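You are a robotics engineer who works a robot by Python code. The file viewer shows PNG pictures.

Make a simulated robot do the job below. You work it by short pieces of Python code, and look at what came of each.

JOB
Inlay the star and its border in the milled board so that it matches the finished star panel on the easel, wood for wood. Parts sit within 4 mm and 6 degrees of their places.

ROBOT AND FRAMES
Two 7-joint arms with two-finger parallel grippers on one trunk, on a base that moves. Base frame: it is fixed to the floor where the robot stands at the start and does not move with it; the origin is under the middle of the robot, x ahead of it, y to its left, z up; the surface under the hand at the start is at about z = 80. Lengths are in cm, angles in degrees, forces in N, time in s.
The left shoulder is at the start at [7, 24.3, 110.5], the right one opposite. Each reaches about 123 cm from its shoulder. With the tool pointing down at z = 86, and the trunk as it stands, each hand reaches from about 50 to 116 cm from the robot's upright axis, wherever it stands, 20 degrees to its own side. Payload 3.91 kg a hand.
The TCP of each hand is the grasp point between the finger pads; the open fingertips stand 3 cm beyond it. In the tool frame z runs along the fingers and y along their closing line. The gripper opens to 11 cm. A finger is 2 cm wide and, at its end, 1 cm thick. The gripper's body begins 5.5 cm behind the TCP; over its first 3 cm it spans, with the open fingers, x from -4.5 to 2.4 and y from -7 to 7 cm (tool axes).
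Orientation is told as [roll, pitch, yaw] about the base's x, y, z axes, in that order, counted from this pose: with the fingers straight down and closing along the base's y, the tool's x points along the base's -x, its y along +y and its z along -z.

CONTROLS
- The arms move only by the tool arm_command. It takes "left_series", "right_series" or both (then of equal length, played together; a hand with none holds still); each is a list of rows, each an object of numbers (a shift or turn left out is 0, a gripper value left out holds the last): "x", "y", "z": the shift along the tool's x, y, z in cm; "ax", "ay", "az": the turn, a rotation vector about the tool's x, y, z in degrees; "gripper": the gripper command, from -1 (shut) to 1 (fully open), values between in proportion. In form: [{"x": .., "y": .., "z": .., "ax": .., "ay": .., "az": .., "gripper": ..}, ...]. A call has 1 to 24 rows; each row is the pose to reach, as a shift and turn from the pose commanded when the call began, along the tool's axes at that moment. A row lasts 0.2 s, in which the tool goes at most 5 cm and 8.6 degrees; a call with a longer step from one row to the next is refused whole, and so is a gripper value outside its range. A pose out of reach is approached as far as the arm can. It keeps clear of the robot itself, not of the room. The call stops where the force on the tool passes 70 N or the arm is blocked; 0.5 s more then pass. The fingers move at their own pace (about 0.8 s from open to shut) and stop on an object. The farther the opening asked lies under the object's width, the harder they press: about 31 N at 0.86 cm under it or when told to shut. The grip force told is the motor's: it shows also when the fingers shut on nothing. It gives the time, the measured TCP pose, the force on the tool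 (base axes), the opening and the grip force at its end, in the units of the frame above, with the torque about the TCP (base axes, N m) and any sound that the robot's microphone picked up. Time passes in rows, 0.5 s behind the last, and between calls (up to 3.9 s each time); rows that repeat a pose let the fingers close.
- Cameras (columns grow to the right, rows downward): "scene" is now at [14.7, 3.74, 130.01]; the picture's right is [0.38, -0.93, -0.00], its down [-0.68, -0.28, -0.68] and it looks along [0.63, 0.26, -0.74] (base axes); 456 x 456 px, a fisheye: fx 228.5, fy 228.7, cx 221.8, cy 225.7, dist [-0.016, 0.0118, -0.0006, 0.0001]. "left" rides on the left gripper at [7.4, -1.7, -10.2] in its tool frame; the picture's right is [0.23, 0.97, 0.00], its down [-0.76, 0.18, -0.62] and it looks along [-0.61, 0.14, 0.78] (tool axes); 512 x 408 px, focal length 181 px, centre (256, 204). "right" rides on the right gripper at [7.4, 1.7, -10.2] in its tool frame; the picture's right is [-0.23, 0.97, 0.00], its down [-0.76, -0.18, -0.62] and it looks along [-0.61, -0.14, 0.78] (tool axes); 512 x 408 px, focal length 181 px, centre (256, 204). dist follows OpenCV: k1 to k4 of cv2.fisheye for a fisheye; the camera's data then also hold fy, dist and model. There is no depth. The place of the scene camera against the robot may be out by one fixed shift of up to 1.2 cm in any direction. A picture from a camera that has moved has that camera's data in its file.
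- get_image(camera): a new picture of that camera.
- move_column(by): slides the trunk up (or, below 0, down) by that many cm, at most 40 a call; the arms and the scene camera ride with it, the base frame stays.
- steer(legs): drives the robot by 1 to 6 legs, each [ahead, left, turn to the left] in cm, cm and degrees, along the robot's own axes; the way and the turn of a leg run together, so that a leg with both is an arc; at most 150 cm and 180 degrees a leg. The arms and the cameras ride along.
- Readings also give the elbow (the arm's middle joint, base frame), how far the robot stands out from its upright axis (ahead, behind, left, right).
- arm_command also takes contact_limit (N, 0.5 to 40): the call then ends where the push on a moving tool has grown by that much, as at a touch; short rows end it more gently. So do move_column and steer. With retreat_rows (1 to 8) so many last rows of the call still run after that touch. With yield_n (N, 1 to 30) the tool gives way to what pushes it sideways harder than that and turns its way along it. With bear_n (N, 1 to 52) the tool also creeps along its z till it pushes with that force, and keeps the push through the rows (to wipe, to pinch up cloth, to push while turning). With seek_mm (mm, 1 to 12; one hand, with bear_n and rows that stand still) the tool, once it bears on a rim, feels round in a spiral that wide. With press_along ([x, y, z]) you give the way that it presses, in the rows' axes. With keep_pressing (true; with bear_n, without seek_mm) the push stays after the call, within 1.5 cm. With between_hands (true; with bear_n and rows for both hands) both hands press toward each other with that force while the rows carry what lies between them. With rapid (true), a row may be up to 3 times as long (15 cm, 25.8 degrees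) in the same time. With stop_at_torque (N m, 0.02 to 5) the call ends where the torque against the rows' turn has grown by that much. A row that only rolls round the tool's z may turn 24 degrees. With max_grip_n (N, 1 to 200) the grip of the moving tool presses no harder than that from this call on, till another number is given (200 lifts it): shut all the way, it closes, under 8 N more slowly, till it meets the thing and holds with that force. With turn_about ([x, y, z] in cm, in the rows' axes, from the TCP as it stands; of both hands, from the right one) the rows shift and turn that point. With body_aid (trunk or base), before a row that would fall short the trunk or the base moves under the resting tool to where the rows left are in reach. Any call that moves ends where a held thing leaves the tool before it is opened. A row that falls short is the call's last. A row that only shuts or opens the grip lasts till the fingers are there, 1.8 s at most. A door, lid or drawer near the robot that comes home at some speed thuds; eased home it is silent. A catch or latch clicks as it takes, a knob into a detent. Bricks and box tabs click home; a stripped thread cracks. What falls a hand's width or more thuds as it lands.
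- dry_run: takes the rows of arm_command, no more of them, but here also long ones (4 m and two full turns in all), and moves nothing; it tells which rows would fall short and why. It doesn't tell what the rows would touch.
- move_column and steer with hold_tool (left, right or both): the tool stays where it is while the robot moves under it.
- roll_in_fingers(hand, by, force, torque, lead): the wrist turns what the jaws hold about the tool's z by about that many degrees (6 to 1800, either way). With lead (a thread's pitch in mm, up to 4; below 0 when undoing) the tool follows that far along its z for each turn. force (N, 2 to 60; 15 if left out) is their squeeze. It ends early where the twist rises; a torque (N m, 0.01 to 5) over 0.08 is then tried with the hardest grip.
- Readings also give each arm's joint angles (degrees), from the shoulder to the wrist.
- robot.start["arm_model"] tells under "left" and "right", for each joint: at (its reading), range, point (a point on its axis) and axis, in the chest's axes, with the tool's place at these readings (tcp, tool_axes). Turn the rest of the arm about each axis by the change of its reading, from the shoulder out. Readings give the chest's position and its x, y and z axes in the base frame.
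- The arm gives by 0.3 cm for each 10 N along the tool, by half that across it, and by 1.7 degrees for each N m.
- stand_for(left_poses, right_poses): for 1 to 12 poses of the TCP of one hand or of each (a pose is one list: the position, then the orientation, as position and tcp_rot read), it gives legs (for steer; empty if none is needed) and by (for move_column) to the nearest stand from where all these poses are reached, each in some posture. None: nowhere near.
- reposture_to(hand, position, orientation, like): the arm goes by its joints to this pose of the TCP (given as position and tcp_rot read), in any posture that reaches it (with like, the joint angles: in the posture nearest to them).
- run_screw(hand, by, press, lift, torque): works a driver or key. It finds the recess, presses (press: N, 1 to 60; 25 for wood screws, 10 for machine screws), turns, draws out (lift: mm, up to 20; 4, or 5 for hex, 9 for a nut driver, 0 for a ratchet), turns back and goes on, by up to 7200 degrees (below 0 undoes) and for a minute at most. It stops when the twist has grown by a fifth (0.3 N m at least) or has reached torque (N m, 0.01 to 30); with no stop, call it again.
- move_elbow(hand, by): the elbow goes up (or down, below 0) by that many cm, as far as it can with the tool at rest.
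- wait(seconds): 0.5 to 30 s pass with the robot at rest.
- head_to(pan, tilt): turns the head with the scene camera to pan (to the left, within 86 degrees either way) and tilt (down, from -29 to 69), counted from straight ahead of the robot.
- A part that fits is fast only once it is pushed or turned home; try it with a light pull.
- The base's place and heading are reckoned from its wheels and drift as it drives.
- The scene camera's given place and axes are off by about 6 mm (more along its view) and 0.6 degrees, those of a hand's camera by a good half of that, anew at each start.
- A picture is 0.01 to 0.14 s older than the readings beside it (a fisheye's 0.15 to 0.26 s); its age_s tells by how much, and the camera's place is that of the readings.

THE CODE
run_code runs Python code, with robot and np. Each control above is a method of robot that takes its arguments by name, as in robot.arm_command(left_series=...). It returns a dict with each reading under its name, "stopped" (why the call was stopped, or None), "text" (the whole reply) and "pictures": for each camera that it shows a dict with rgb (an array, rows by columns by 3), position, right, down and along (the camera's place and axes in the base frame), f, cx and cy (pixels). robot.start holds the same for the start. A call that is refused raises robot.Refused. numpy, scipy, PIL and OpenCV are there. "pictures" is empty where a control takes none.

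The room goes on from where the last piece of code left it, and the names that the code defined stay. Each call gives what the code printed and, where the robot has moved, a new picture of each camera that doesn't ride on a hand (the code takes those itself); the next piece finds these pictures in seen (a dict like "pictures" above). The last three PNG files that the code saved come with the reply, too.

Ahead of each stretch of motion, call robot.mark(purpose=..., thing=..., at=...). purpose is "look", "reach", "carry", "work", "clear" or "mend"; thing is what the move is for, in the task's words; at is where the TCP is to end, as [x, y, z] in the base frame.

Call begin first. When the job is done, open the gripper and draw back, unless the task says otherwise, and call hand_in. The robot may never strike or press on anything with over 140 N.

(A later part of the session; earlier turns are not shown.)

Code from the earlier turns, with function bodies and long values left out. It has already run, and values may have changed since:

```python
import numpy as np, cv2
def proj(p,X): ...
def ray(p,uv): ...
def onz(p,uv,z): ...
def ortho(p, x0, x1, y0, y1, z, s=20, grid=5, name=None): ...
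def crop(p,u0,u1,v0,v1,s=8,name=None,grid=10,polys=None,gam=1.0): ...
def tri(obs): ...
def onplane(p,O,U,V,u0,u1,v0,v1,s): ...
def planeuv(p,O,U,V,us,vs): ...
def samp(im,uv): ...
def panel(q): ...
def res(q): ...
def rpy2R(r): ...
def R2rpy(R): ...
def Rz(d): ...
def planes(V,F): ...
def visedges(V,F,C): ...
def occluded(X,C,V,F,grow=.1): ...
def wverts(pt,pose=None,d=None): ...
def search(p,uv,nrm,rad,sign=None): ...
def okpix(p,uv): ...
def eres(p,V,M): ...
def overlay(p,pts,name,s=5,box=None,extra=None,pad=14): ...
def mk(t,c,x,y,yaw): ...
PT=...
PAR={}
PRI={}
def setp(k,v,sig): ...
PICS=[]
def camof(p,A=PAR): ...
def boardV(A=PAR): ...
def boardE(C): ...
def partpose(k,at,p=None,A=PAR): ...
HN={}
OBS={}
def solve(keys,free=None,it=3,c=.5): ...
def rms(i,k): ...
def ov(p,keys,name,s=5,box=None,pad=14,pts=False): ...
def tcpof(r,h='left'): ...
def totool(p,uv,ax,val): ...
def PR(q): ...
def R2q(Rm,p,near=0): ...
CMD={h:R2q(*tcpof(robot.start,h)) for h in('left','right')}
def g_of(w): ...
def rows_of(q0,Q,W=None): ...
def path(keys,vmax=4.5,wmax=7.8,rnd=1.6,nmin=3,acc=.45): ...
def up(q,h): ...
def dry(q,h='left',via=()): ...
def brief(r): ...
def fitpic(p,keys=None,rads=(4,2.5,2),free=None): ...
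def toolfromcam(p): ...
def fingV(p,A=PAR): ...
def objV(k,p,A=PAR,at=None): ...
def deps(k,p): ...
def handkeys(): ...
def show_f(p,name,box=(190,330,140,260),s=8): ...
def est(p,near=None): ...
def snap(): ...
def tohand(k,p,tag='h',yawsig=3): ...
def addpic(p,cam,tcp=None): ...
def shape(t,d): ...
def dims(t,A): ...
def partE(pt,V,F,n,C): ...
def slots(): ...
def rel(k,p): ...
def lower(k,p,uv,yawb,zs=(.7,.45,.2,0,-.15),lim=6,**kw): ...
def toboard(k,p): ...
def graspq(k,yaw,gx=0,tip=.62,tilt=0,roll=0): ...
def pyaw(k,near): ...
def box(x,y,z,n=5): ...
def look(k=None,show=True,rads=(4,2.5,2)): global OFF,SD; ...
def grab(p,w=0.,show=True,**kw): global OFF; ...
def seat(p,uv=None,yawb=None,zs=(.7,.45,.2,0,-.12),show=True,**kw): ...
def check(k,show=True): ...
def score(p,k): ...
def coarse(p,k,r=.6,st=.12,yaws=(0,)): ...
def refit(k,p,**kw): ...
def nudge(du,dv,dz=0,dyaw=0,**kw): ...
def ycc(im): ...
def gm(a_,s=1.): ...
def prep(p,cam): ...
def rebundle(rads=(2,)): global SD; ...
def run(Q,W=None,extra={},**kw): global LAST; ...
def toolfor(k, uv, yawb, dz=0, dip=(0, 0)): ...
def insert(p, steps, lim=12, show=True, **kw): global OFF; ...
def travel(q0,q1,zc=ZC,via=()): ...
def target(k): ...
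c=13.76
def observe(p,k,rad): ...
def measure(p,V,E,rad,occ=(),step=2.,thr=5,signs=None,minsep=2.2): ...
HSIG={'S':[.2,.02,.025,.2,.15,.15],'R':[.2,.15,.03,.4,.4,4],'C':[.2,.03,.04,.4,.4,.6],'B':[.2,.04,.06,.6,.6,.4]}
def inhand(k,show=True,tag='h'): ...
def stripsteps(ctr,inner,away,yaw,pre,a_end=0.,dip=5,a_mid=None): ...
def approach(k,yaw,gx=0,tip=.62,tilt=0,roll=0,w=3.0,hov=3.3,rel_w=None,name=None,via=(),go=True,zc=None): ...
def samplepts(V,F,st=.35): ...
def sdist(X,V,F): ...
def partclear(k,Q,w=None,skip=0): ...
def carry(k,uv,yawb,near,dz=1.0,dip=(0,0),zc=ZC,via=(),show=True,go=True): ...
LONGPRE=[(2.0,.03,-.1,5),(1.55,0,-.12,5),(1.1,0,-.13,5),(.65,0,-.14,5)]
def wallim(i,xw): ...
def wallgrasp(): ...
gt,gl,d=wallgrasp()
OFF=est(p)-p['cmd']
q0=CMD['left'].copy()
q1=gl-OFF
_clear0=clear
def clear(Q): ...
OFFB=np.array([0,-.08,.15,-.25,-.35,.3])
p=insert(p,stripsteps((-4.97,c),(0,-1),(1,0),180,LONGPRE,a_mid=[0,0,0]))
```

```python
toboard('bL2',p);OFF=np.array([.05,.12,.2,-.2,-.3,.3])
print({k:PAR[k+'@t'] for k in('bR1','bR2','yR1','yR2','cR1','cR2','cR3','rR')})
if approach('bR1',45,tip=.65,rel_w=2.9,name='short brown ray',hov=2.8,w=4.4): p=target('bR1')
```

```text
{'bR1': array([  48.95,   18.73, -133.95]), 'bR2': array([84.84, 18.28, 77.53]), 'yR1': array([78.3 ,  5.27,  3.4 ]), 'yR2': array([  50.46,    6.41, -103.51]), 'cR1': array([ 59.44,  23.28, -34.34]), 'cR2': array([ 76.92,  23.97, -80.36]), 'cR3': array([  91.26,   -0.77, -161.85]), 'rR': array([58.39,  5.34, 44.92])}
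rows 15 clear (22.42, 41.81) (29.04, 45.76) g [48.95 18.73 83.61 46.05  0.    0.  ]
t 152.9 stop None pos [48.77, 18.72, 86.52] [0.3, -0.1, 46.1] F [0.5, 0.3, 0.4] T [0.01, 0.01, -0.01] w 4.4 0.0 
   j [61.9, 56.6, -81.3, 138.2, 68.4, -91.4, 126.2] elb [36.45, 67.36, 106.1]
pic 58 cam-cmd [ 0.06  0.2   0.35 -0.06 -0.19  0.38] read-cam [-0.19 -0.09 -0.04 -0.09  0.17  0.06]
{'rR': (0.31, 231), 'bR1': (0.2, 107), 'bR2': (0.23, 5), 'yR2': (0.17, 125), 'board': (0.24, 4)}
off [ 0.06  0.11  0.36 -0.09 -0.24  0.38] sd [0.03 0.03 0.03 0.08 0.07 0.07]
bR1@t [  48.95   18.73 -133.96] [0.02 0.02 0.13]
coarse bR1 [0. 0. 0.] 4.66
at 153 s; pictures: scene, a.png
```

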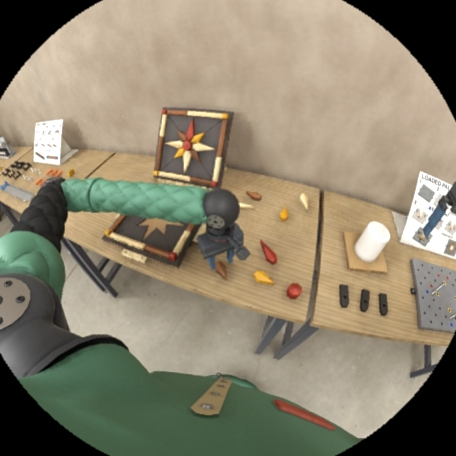

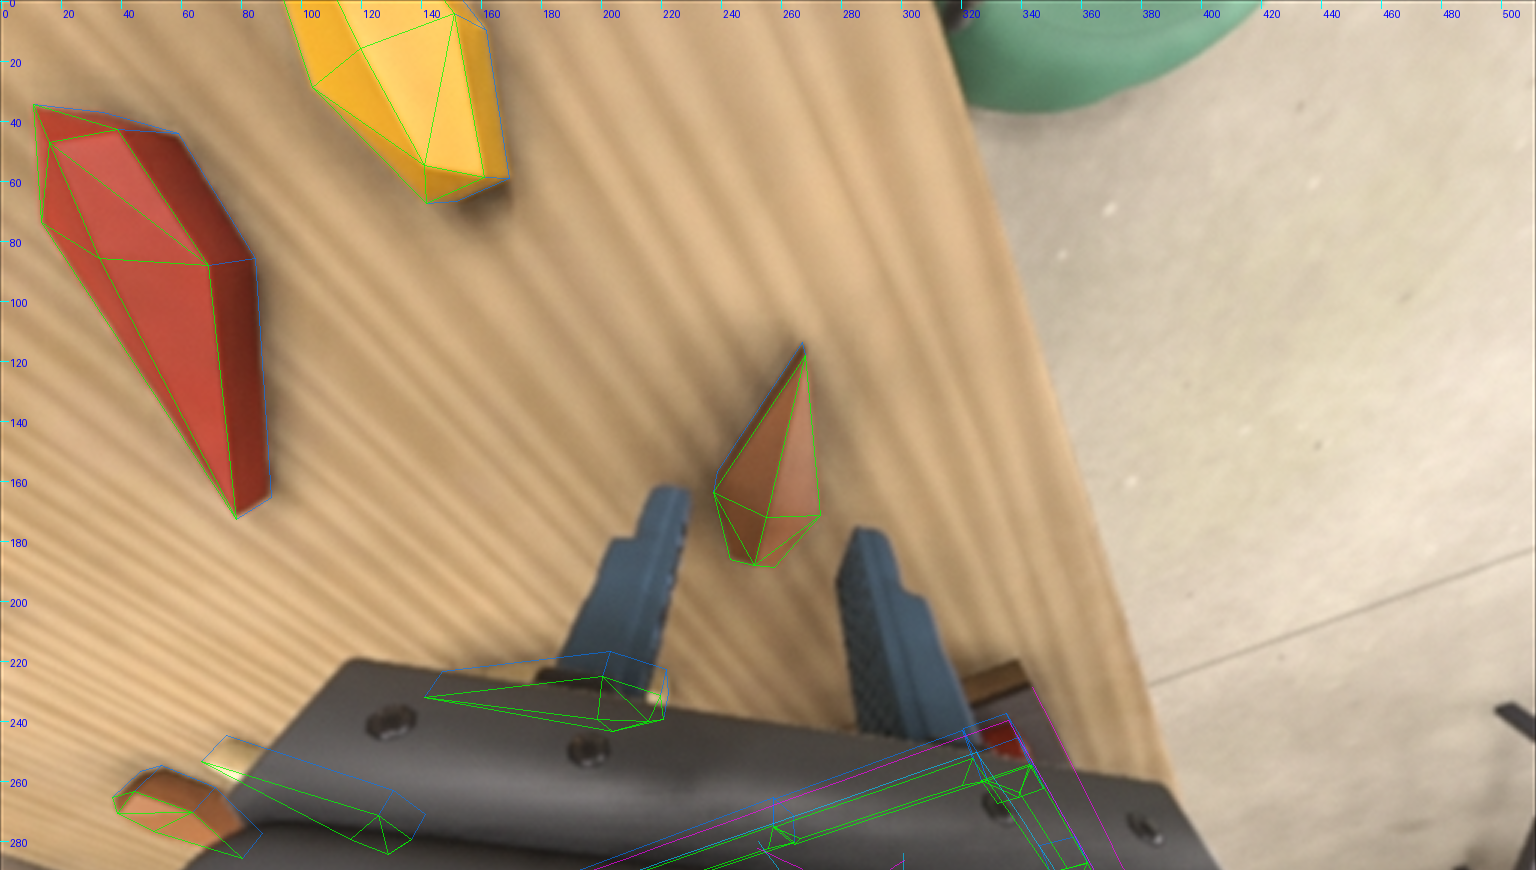

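```python
p=grab(p)
```

```text
corr [-0.01  0.01 -2.96 -0.12 -0.06 -0.08] clear (29.04, 45.76)
t 154.8 stop None pos [48.93, 18.65, 83.52] [-0.1, 0.1, 46.2] F [-0.6, -0.3, -0.4] T [-0.03, -0.01, 0.0] w 3.28 30.7 
   j [59.4, 56.4, -82.6, 136.8, 65.0, -89.4, 125.4] elb [35.71, 67.09, 104.68]
pic 59 cam-cmd [ 0.02  0.34  0.14 -0.08 -0.33  0.56] read-cam [ 0.02 -0.31  0.12  0.15 -0.05 -0.18]
in hand from table pose [0.19 0.03 3.13] yaw off -0.011090787932189983
bR1@h [ 0.06 -0.03  3.2   0.2   0.37  0.12] [0.03 0.02 0.05 0.52 0.57 0.36] (0.18, 115)
bR1@h [ 0.06 -0.04  3.15  0.1   0.16  0.09] [0.03 0.02 0.03 0.37 0.39 0.37] (0.19, 115)
at 155 s; pictures: scene, b.png
```

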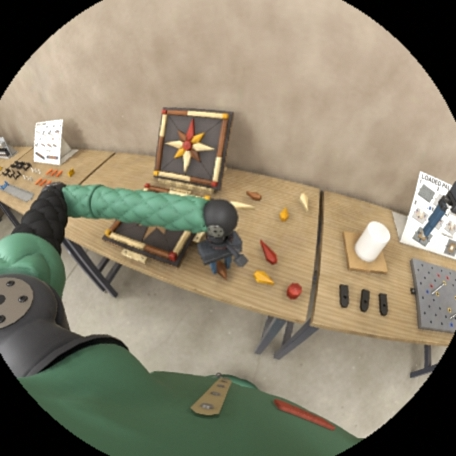

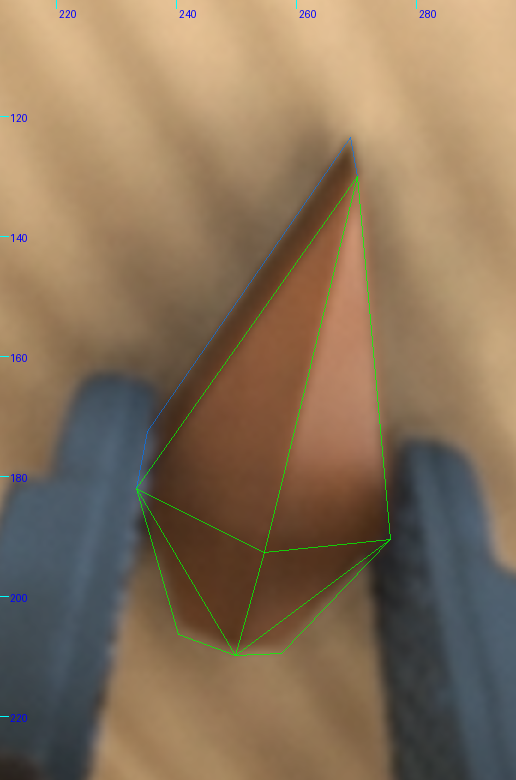

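```python
print({k[1]:rms(*k) for k in OBS if k[0]==p['id']},PAR[f'pic{p["id"]}'],est(p))
ov(p,list(PT)+['board'],'a.png',s=3,box=(0,512,0,290),pts=True);
```

```text
{'rR': (0.22, 37), 'bR2': (0.64, 12), 'yR2': (0.42, 92), 'bR1': (0.19, 115)} [-0.22 -0.08  0.11 -0.02 -0.02  0.01] [49.11 18.86 83.26 46.03 -0.08  0.16]
at 155 s; pictures: a.png
```

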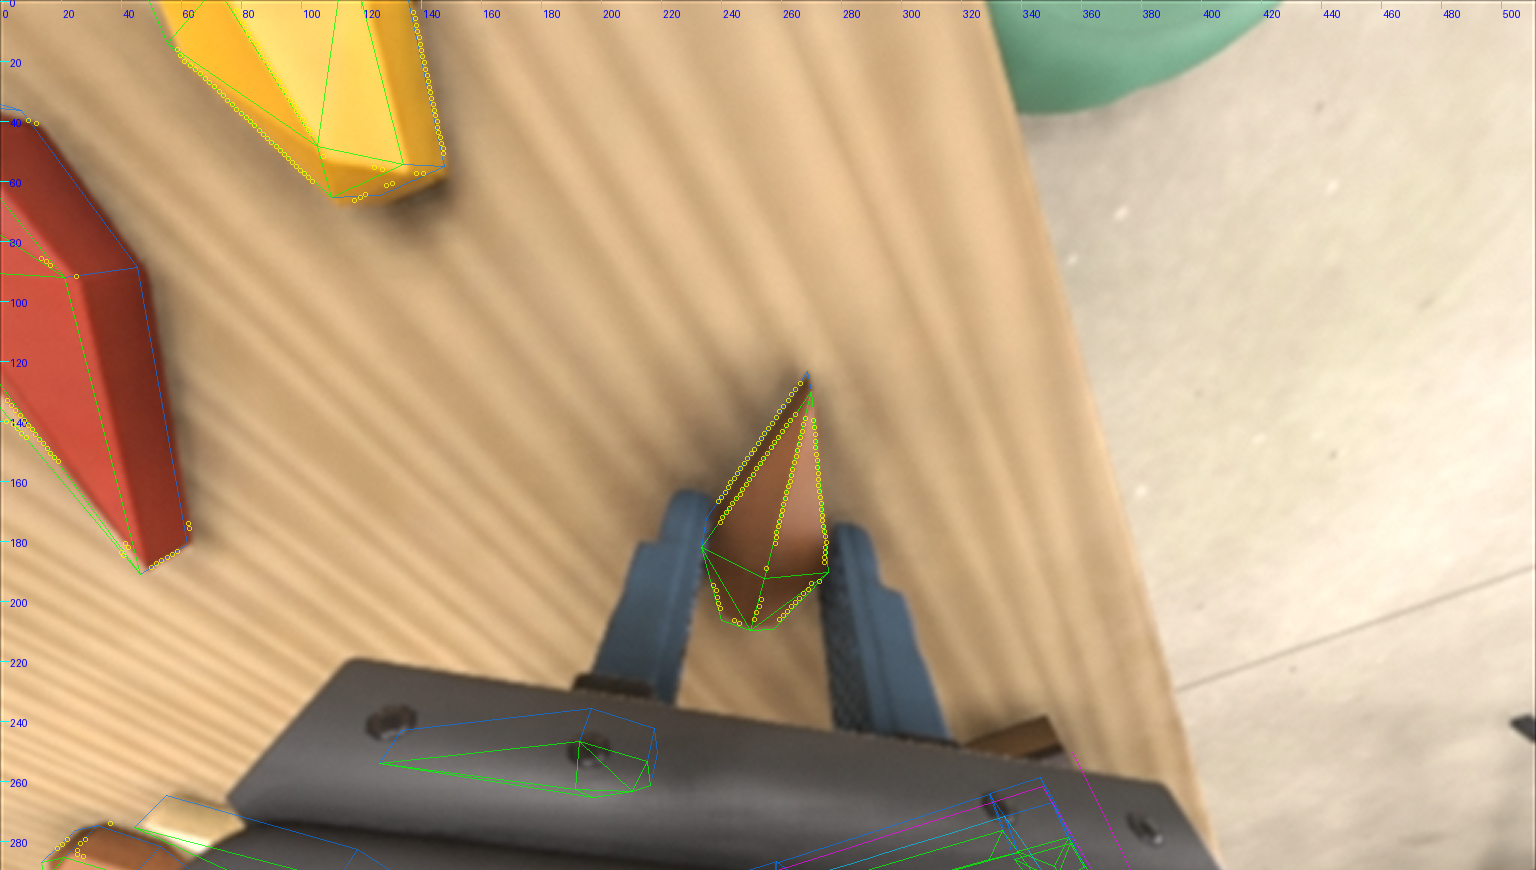

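```python
def predict(p,off,wt=.7):
    key=f'pic{p["id"]}';PAR[key][:]=0;M=np.stack([p['right'],p['down'],p['along']],1)
    t=M.T@((p['cmd']+off-est(p))[:3])*wt; setp(key,np.r_[t,0,0,0],[.07]*3+[.08]*3)
def fitown(p,keys,rads=(5,3,2)):
    for rad in rads:
        for kk in keys: observe(p,kk,rad)
        if any((p['id'],kk) in OBS for kk in keys): solve([(p['id'],kk) for kk in keys],free=lambda b:b==f'pic{p["id"]}',it=2,c=max(.5,rad/4))
def inhand(k,show=True,tag='h',p=None,src=None):
    p=p or snap(); keys=[x for x in list(PT)+['board'] if x!=k]; predict(p,OFF); OBS.pop((p['id'],k),None)
    fitown(p,keys); print({kk:rms(p['id'],kk) for kk in keys if (p['id'],kk) in OBS},'off',est(p)-p['cmd'])
    src=src or PT[k]['at']; Rm,t=partpose(k,src); e=est(p); Rt=PR(e); key=f'{k}@{tag}'
    y0=PAR[f'{k}@{src}'][2]; m={'B':90,'C':45}.get(PT[k]['t'],180); dy=(e[3]-y0+m/2)%m-m/2
    HN[key]=Rt.T@Rz(y0+dy); v=Rt.T@(t-e[:3]); print('in hand from table pose',v,'yaw off',dy); v[1]=0
    sg=np.array(HSIG[PT[k]['t'][0]]);sg[2]=max(sg[2],.04)
    if PT[k]['t']=='RL': sg[0]=.5
    setp(key,np.r_[v,0,0,0],sg); PT[k]['at']=tag; p['state'][k]=tag
    if PT[k]['t'][0]=='R': coarse(p,k,r=.6,st=.15,yaws=(-6,-4,-2,0,2,4,6))
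    for rad in(3,2.5,2): observe(p,k,rad); sd=solve([(p['id'],k)],free=lambda b:b==key,it=3)
    print(key,PAR[key],sd[key],rms(p['id'],k))
    if show: ov(p,[k],'b.png',s=10 if PT[k]['t'] in'BC' else 7,pad=22)
    return p
p=inhand('bR1',p=p,src='t')
ov(p,list(PT)+['board'],'a.png',s=3,box=(0,512,0,290));
```

```text
{'rR': (0.22, 168), 'bR2': (0.44, 10), 'yR2': (0.24, 145)} off [ 0.07  0.16  0.27  0.   -0.32  0.58]
in hand from table pose [ 0.03 -0.03  3.4 ] yaw off 0.09275153462249364
coarse bR1 [0. 0. 0. 0. 0. 0.] 4.98
bR1@h [-0.02 -0.    3.41  0.14  0.08  0.16] [0.03 0.02 0.04 0.37 0.39 0.34] (0.16, 112)
at 155 s; pictures: b.png, a.png
```

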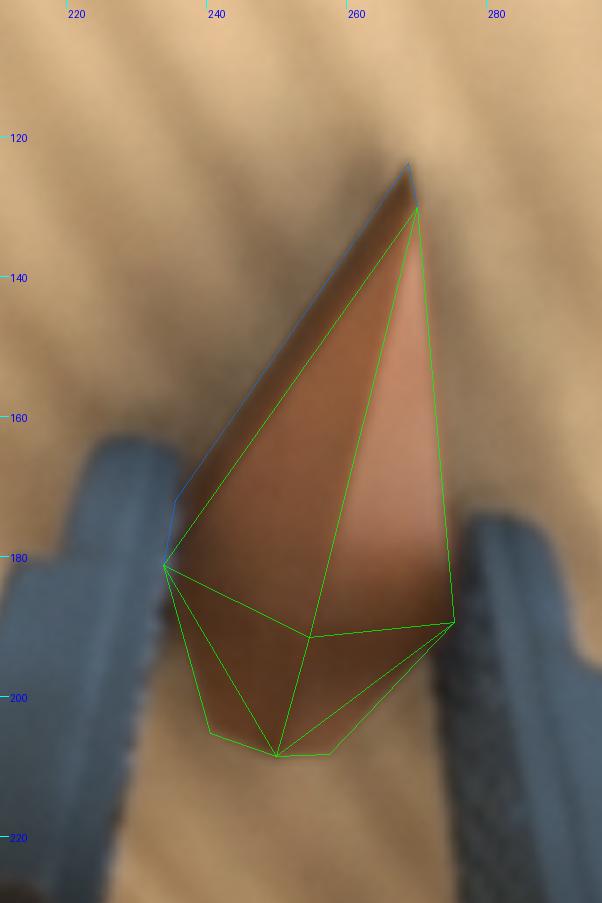

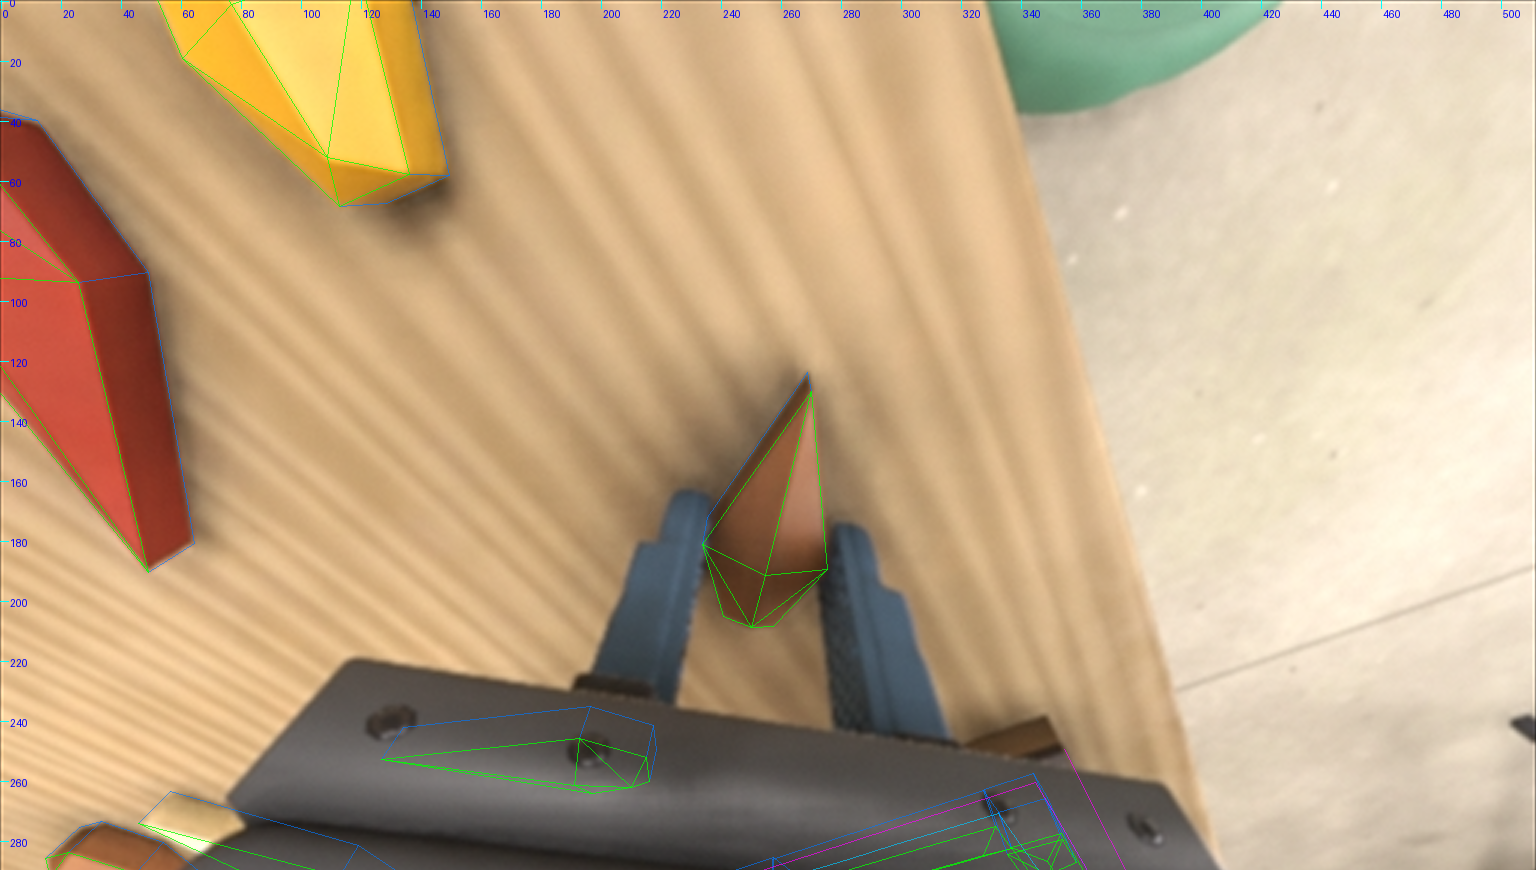

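```python
def look(k=None,show=True):
    global SD
    p=snap(); keys=list(PT)+['board']; held=k and PT[k]['at'][0]=='h'
    predict(p,OFFB if held else OFF,.35); PRI[f'pic{p["id"]}']=(PRI[f'pic{p["id"]}'][0],np.array([.09]*3+[.08]*3))
    fitown(p,[x for x in keys if not(held and x==k)],rads=(6,4,2.5))
    if k:
        for rad in(3,2): observe(p,k,rad); solve([x for x in handkeys() if x[1]==k and PICS[x[0]]['state'][k]==PT[k]['at']],free=lambda b:b.startswith(k+'@'),it=2)
    for kk in keys: observe(p,kk,2)
    SD=solve(handkeys(),it=2)
    print({kk:rms(p['id'],kk) for kk in keys if (p['id'],kk) in OBS}); print('off',est(p)-p['cmd'],'sd',SD.get(f'pic{p["id"]}'))
    if k: key=f'{k}@{PT[k]["at"]}'; print(key,PAR[key],SD.get(key))
    if show: ov(p,keys,'a.png',s=3,box=(0,512,0,290))
    return p
def check(k,show=True):
    p=snap(); keys=list(PT)+['board']; predict(p,OFF,.4)
    fitown(p,[x for x in keys if x!=k],rads=(5,3,2)); observe(p,k,2)
    print('rms',rms(p['id'],k) if (p['id'],k) in OBS else None,rms(p['id'],'board'),'off',est(p)-p['cmd'],'REL',rel(k,p),polar(rel(k,p)))
    if show:
        al=proj(camof(p),objV(k,p)[0]); ext=np.nanmax(np.ptp(al,axis=0)); box=(max(int(al[:,0].min())-45,0),min(int(al[:,0].max())+45,512),max(int(al[:,1].min())-25,0),min(int(al[:,1].max())+35,260))
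        ov(p,keys,'c.png',s=int(np.clip(1000/(ext+60),4,10)),box=box)
    return p
def polar(q):
    an=45*round(q[3]/45); v=Rz(-an)@q[:3]; return dict(r=round(float(v[0]),3),lat=round(float(v[1]),3),dyaw=round(float(q[3]-an),2))
def ruv(an,r,lat=0): return tuple((Rz(an)@[r,lat,0])[:2])
OFFB=np.array([.1,.12,.1,-.05,-.3,.45])
p=carry('bR1',ruv(-135,3.6),-135,near=47,dz=1.1);print(polar(rel('bR1',p)))
```

```text
rows 10 clear (18.13, 36.74) (17.53, 36.56) {'easel': 19.7} q [57.03 45.15 85.9  47.49  0.06  0.25]
t 157.8 stop None pos [56.95, 45.11, 85.84] [0.2, 0.0, 47.5] F [-0.1, 1.1, -0.6] T [0.0, -0.02, 0.02] w 3.28 30.6 
   j [61.1, 79.6, -77.4, 123.7, 76.7, -79.7, 92.2] elb [18.91, 76.98, 115.17]
pic 60 cam-cmd [ 0.25  0.06  0.02  0.   -0.27  0.41] read-cam [-0.23  0.03  0.02 -0.05  0.04 -0.06]
{'bL1': (0.12, 159), 'bL2': (0.08, 17), 'cL1': (0.11, 28), 'cL2': (0.35, 209), 'cS1': (0.12, 25), 'bS1': (0.23, 99), 'yB1': (0.33, 23), 'yB2': (0.11, 16), 'bR1': (0.13, 118), 'board': (0.12, 200)}
off [ 0.17  0.15  0.01 -0.06 -0.35  0.38] sd [0.02 0.03 0.02 0.06 0.04 0.04]
bR1@h [ 0.   -0.    3.41  0.16  0.02  0.25] [0.03 0.01 0.03 0.35 0.38 0.22]
rel [  -2.5    -2.54    1.01 -135.11   -0.02   -0.12] target [-2.55 -2.55] -135
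{'r': 3.559, 'lat': 0.028, 'dyaw': -0.11}
at 158 s; pictures: scene, a.png
```

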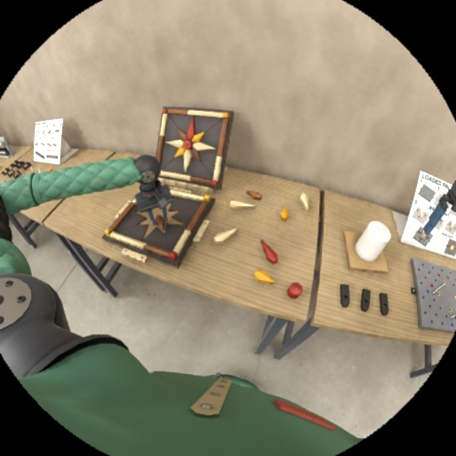

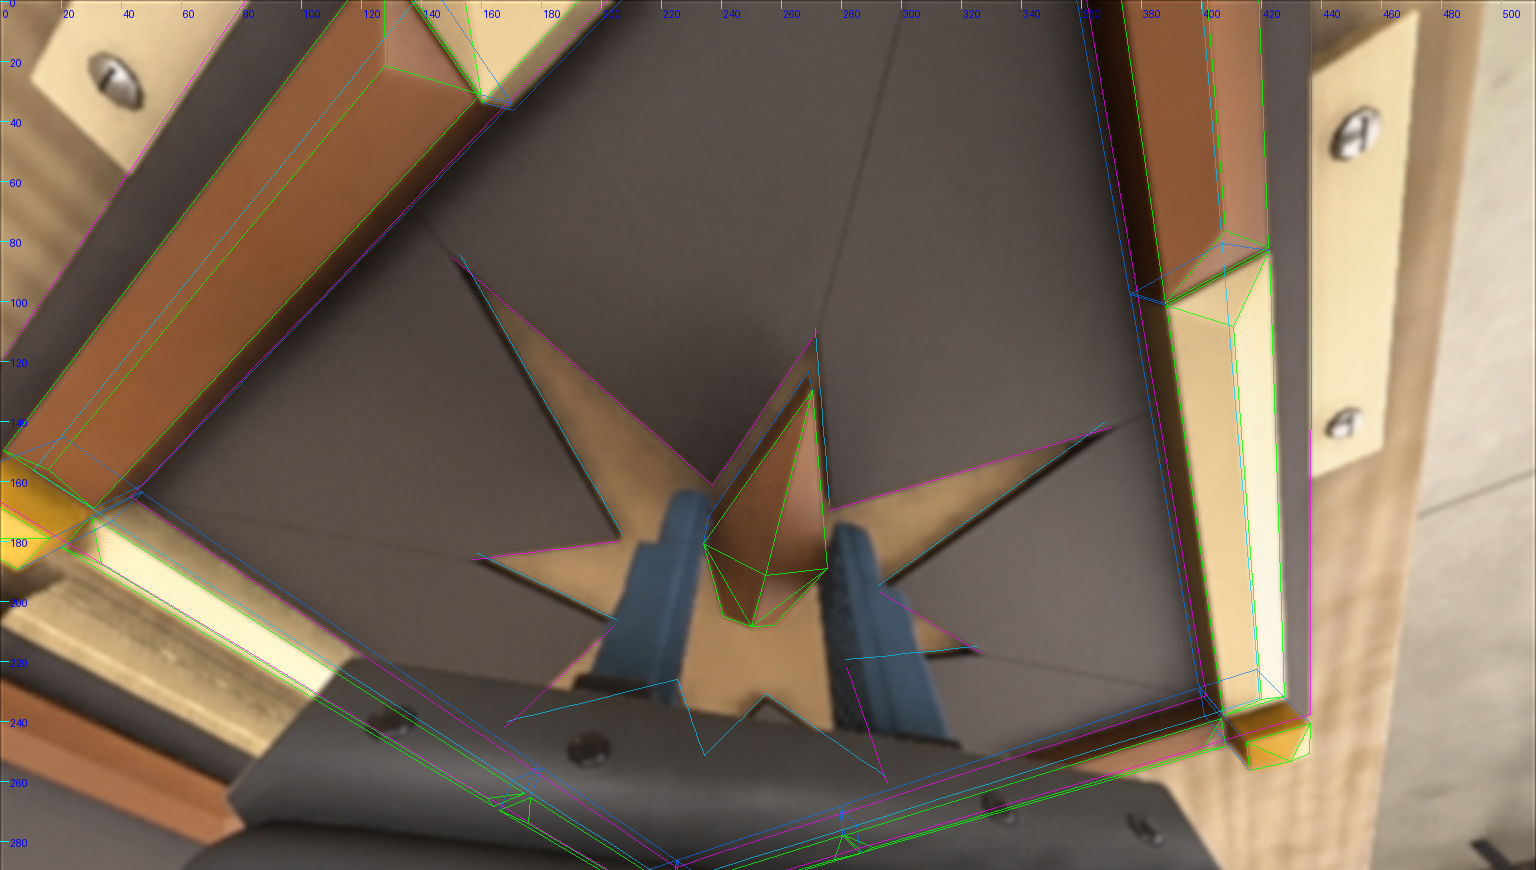

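```python
def shortsteps(an,rend=4.33): return [(*ruv(an,r_),z,an,0,0) for r_,z in((3.6,.55),(3.68,.2),(3.95,.1),(4.2,.03),(rend,-.06))]
p=insert(p,shortsteps(-135),lim=10)
```

```text
first row [-0.04 -0.01 -0.46  0.11  0.01  0.13]
t 159.2 stop None pos [56.32, 44.5, 84.82] [0.4, 0.1, 47.4] F [0.4, 2.7, 0.8] T [0.06, 0.04, -0.09] w 3.28 31.2 
   j [60.2, 79.4, -77.8, 124.2, 75.5, -79.0, 93.1] elb [19.18, 76.71, 114.8]
pic 61 cam-cmd [ 0.18  0.05  0.12 -0.14 -0.18  0.35] read-cam [-0.26 -0.03 -0.04 -0.11  0.    0.09]
rms (0.14, 98) (0.16, 174) off [ 0.17  0.15  0.13 -0.28 -0.24  0.3 ] REL [  -3.05   -3.05    0.05 -135.22    0.11   -0.08] {'r': 4.315, 'lat': -0.001, 'dyaw': -0.22}
at 159 s; pictures: scene, c.png
```

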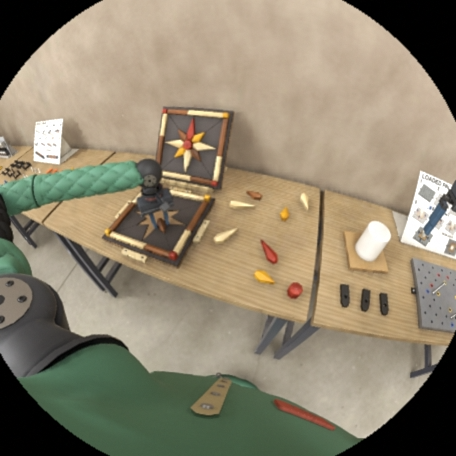

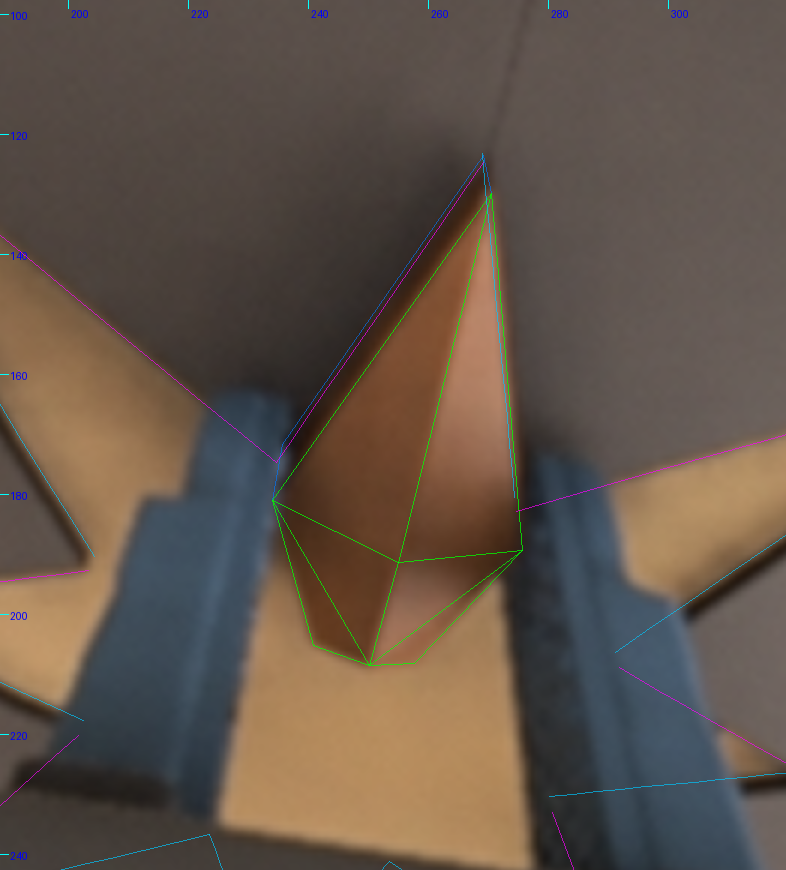

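```python
toboard('bR1',p);OFF=np.array([-.03,.08,.1,-.15,-.3,.4])
if approach('bR2',77,tip=.65,rel_w=4.4,name='short brown ray',hov=2.8,w=4.4): p=target('bR2')
```

```text
rows 14 clear (5.75, 10.5) (9.14, 10.48) g [84.84 18.28 83.62 77.52  0.    0.  ]
t 163.3 stop None pos [84.75, 18.08, 86.51] [-0.4, -0.2, 77.4] F [-0.5, 0.1, 0.2] T [0.01, -0.02, 0.01] w 4.34 0.1 
   j [70.2, 38.0, -76.8, 90.7, 73.8, -90.4, 128.2] elb [49.52, 54.67, 106.37]
pic 62 cam-cmd [ 0.02  0.06  0.12 -0.34 -0.16  0.09] read-cam [-0.14 -0.18  0.07  0.07 -0.04 -0.12]
{'bL1': (0.13, 27), 'cS1': (0.43, 49), 'bS1': (0.24, 34), 'cR1': (0.16, 38), 'cR2': (0.22, 81), 'bR2': (0.27, 86)}
off [ 0.03 -0.04  0.13 -0.35 -0.16  0.06] sd [0.03 0.03 0.03 0.06 0.05 0.05]
bR2@t [84.84 18.29 77.52] [0.02 0.02 0.08]
coarse bR2 [0. 0. 0.] 4.67
at 163 s; pictures: scene, a.png
```

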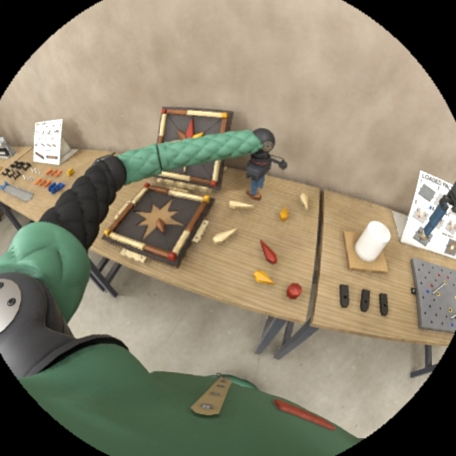

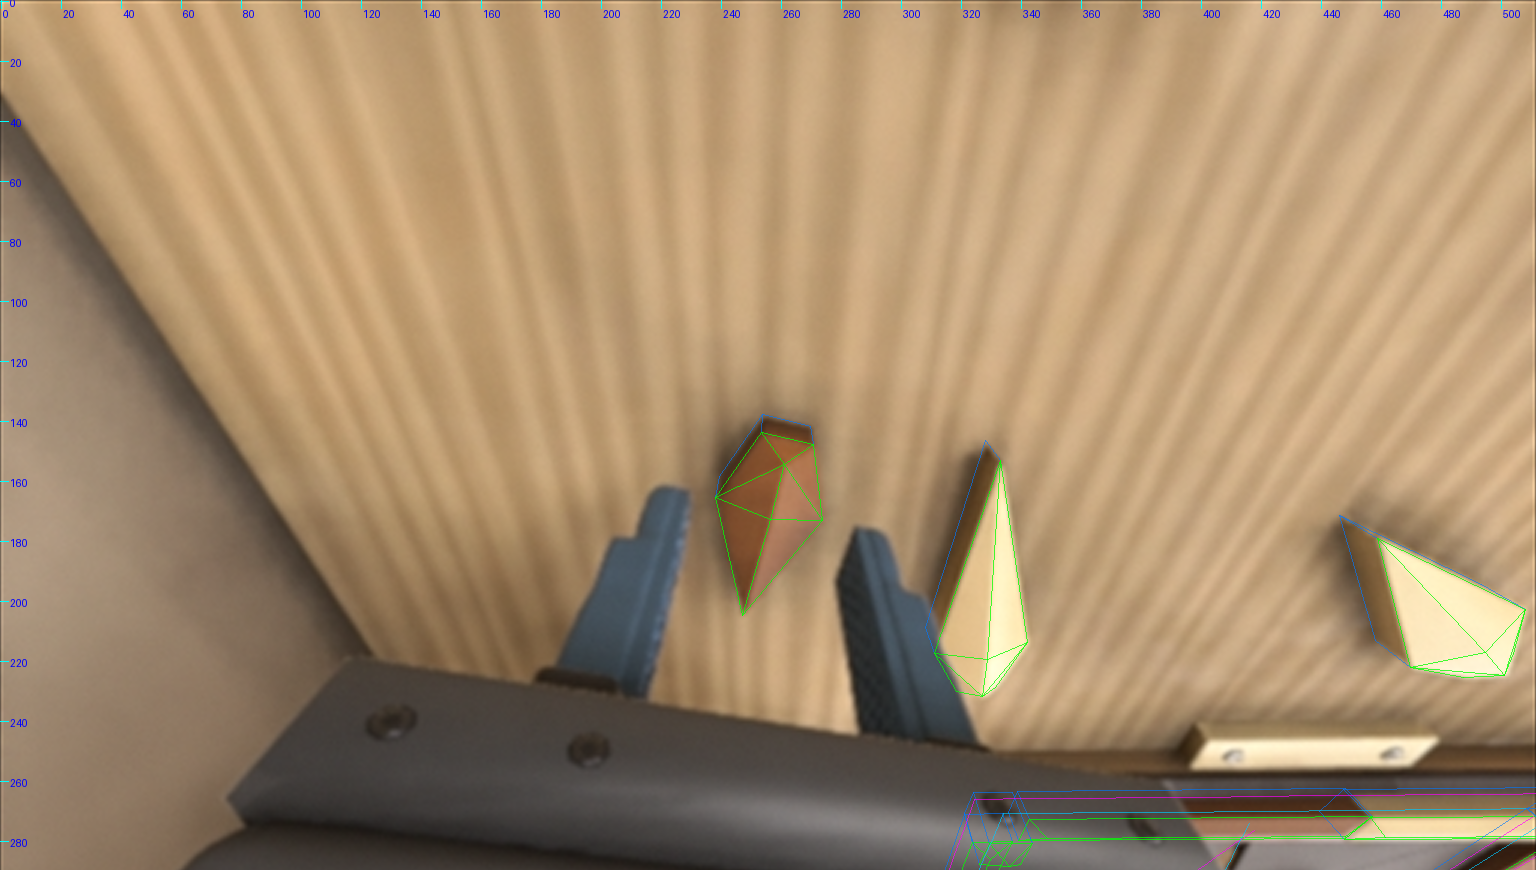

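```python
p=grab(p)
OFFB=np.array([.12,.1,.05,.1,-.3,.3])
p=carry('bR2',ruv(45,3.6),45,near=47,dz=1.1);print(polar(rel('bR2',p)),polar(np.r_[PAR['bR1@b'][:2],0,PAR['bR1@b'][2]]))
```

```text
corr [-0.06  0.13 -2.82  0.2  -0.14  0.34] clear (9.14, 10.48)
t 164.8 stop None pos [84.71, 18.28, 83.7] [0.3, 0.0, 77.8] F [-0.5, 1.6, 1.0] T [-0.01, -0.01, 0.02] w 3.29 30.9 
   j [68.4, 37.6, -77.0, 89.6, 72.9, -89.2, 127.9] elb [49.25, 54.41, 105.04]
pic 63 cam-cmd [ 0.06  0.17  0.1  -0.04  0.01  0.35] read-cam [-0.15 -0.22  0.11 -0.03 -0.11 -0.01]
{'bL1': (0.15, 43), 'cS1': (0.3, 35), 'bS1': (0.31, 15), 'cR1': (0.08, 27), 'cR2': (0.21, 94)} off [-0.06  0.04  0.1  -0.08 -0.02  0.31]
in hand from table pose [ 0.07 -0.12  3.46] yaw off 0.27286424218456773
coarse bR2 [-0.15  0.    0.    0.    0.    0.  ] 4.64
bR2@h [-0.03 -0.02  3.46 -0.   -0.05  0.52] [0.03 0.02 0.04 0.39 0.37 0.39] (0.15, 95)
rows 13 clear (3.28, 10.54) (13.1, 31.5) {'easel': 1.3} q [61.89 50.43 85.96 47.86  0.22  0.18]
t 168.5 stop None pos [61.77, 50.34, 85.67] [0.2, 0.1, 47.4] F [-0.1, -0.3, 0.7] T [0.0, 0.01, -0.01] w 3.29 31.1 
   j [60.3, 78.9, -75.1, 115.3, 78.6, -79.4, 84.2] elb [19.61, 76.49, 114.77]
pic 64 cam-cmd [ 0.07  0.12 -0.25 -0.26 -0.48  0.44] read-cam [-0.08 -0.11  0.   -0.1   0.02 -0.11]
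{'bL2': (0.09, 71), 'cL1': (0.25, 143), 'cL2': (0.3, 112), 'yB1': (0.3, 47), 'bR1': (0.18, 161), 'bR2': (0.16, 89), 'board': (0.1, 181)}
off [-0.02  0.17 -0.27 -0.25 -0.5   0.43] sd [0.03 0.02 0.02 0.07 0.05 0.04]
bR2@h [-0.04 -0.02  3.46  0.01 -0.12  0.47] [0.03 0.02 0.03 0.37 0.35 0.29]
rel [ 2.4   2.62  0.78 44.71 -0.15  0.08] target [2.55 2.55] 45
{'r': 3.55, 'lat': 0.156, 'dyaw': -0.29} {'r': 4.382, 'lat': 0.002, 'dyaw': -0.16}
at 169 s; pictures: scene, b.png, a.png
```

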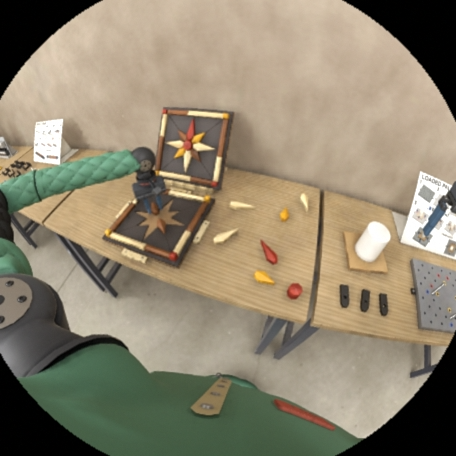

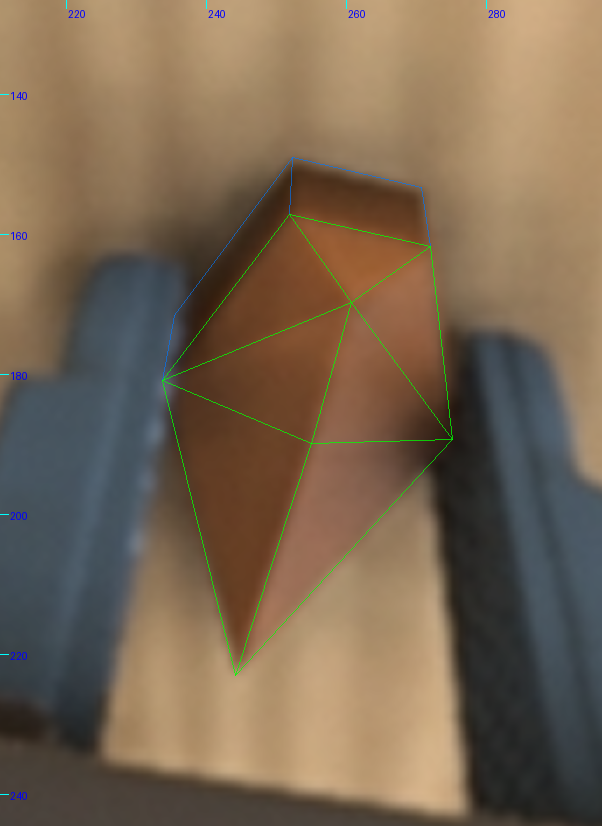

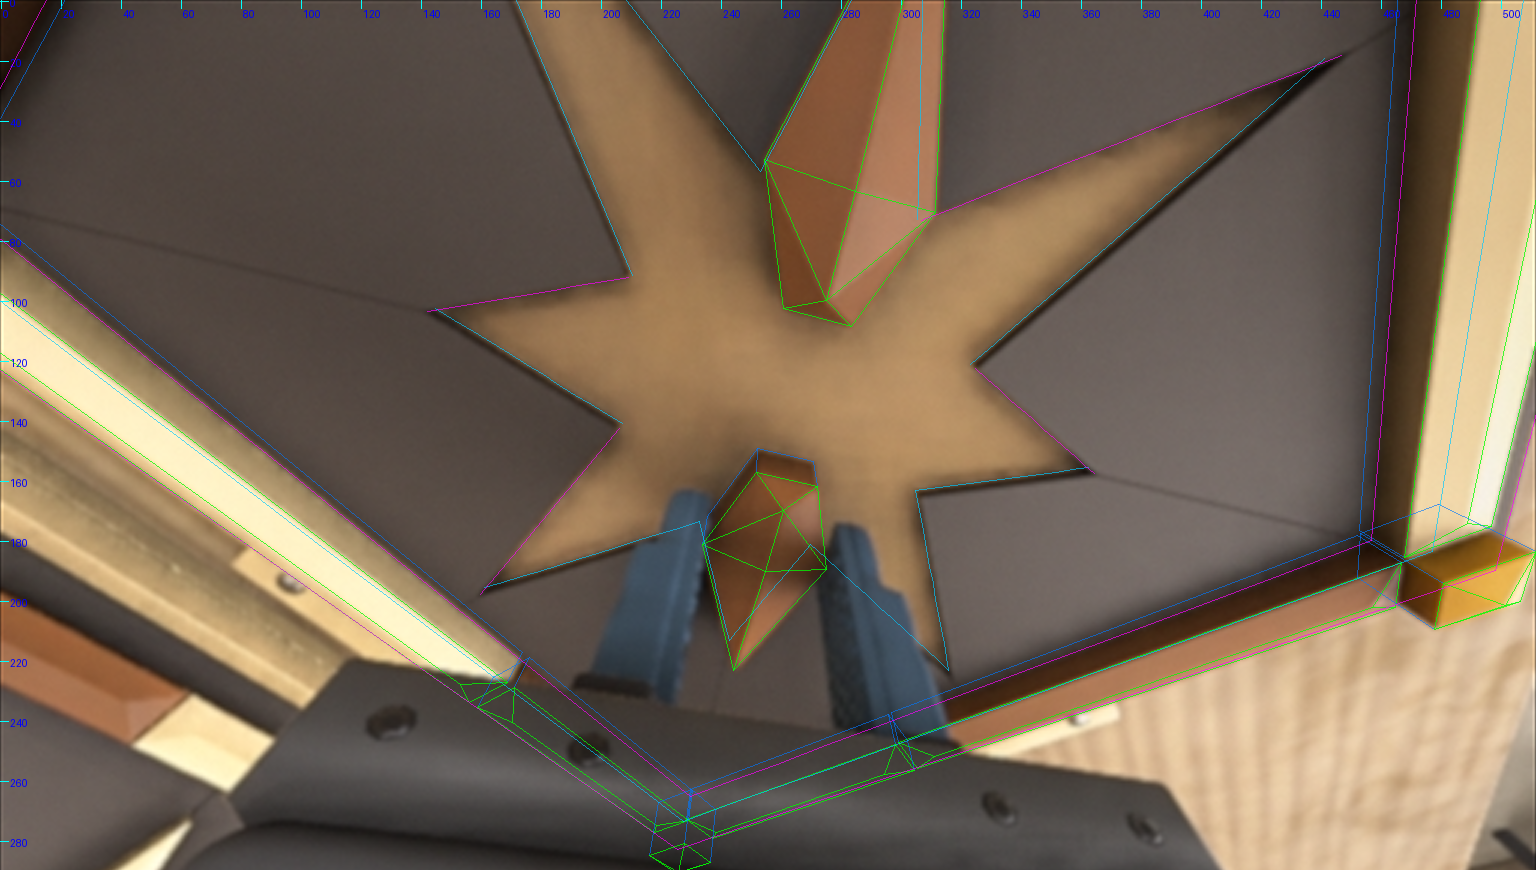

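```python
p=insert(p,shortsteps(45,4.34),lim=10)
```

```text
first row [ 0.14 -0.08 -0.23  0.29  0.15 -0.08]
t 169.9 stop None pos [62.4, 50.8, 84.91] [0.2, 0.0, 47.9] F [-1.8, 0.4, 0.2] T [-0.01, 0.05, -0.02] w 3.29 30.8 
   j [59.9, 78.3, -75.1, 114.0, 78.3, -79.1, 84.0] elb [20.21, 76.44, 114.84]
pic 65 cam-cmd [-0.05  0.05 -0.04 -0.13 -0.51  0.24] read-cam [ 0.03 -0.05 -0.12 -0.03 -0.02  0.11]
rms (0.15, 89) (0.1, 214) off [-0.01  0.01 -0.05 -0.16 -0.47  0.27] REL [ 3.08  2.91  0.15 45.08  0.02 -0.17] {'r': 4.232, 'lat': -0.119, 'dyaw': 0.08}
at 170 s; pictures: scene, c.png
```

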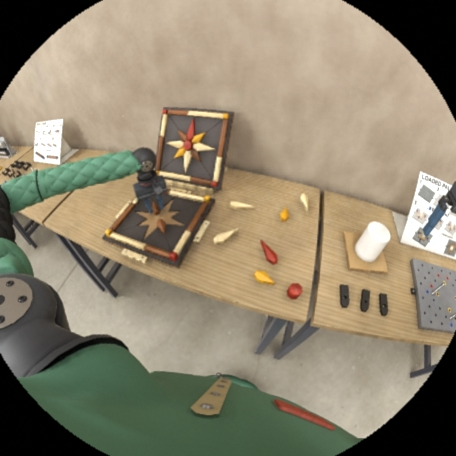

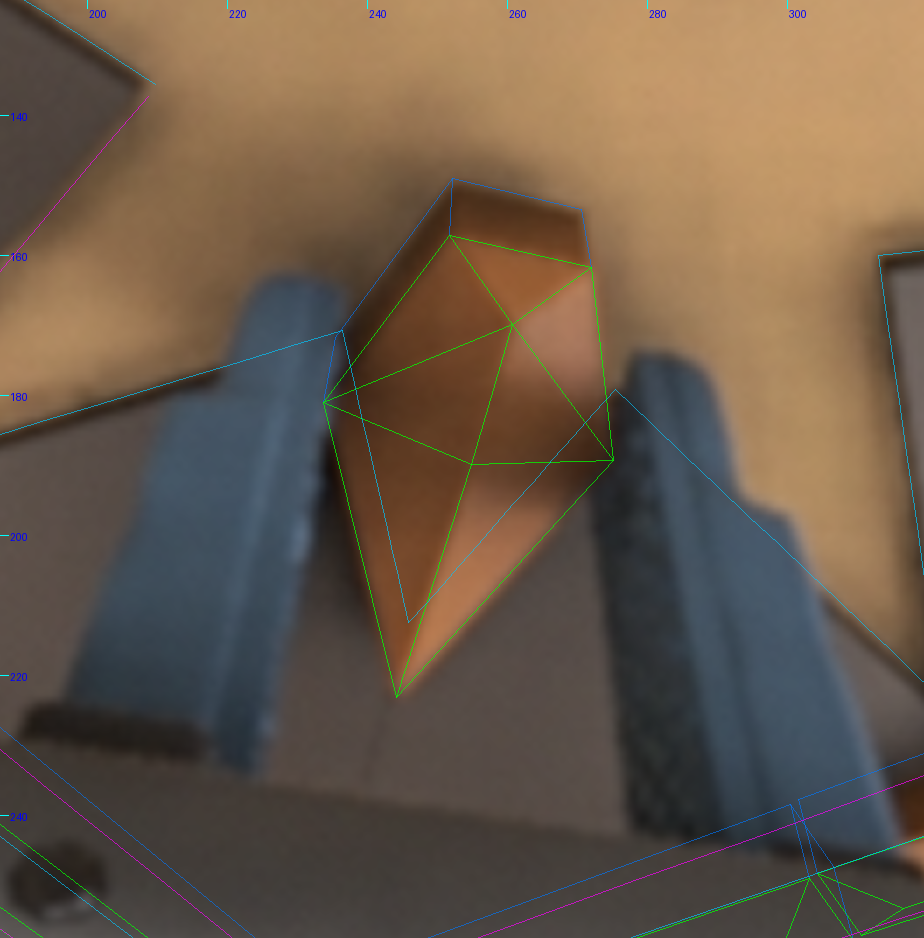

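```python
robot.mark(purpose='work',thing='short brown ray',at=est(p)[:3].tolist())
p=insert(p,[(*ruv(45,4.28,-.02),.03,45,0,0),(*ruv(45,4.36,0),-.06,45,0,0)],lim=10)
```

```text
first row [-0.03  0.1  -0.12 -0.08 -0.03  0.17]
t 170.6 stop None pos [62.4, 50.87, 84.9] [0.2, -0.1, 47.9] F [-4.4, -0.9, 2.6] T [0.01, 0.06, -0.07] w 3.29 30.7 
   j [59.8, 78.3, -75.1, 113.8, 78.2, -78.9, 83.9] elb [19.84, 76.28, 114.45]
pic 66 cam-cmd [-0.19  0.09  0.12 -0.07 -0.46  0.17] read-cam [ 0.17 -0.19 -0.08  0.    0.03 -0.06]
rms (0.11, 90) (0.1, 211) off [ 0.02 -0.06  0.04 -0.11 -0.46  0.17] REL [ 3.12  3.01  0.04 45.05  0.01 -0.09] {'r': 4.332, 'lat': -0.079, 'dyaw': 0.05}
at 171 s; pictures: scene, c.png
```

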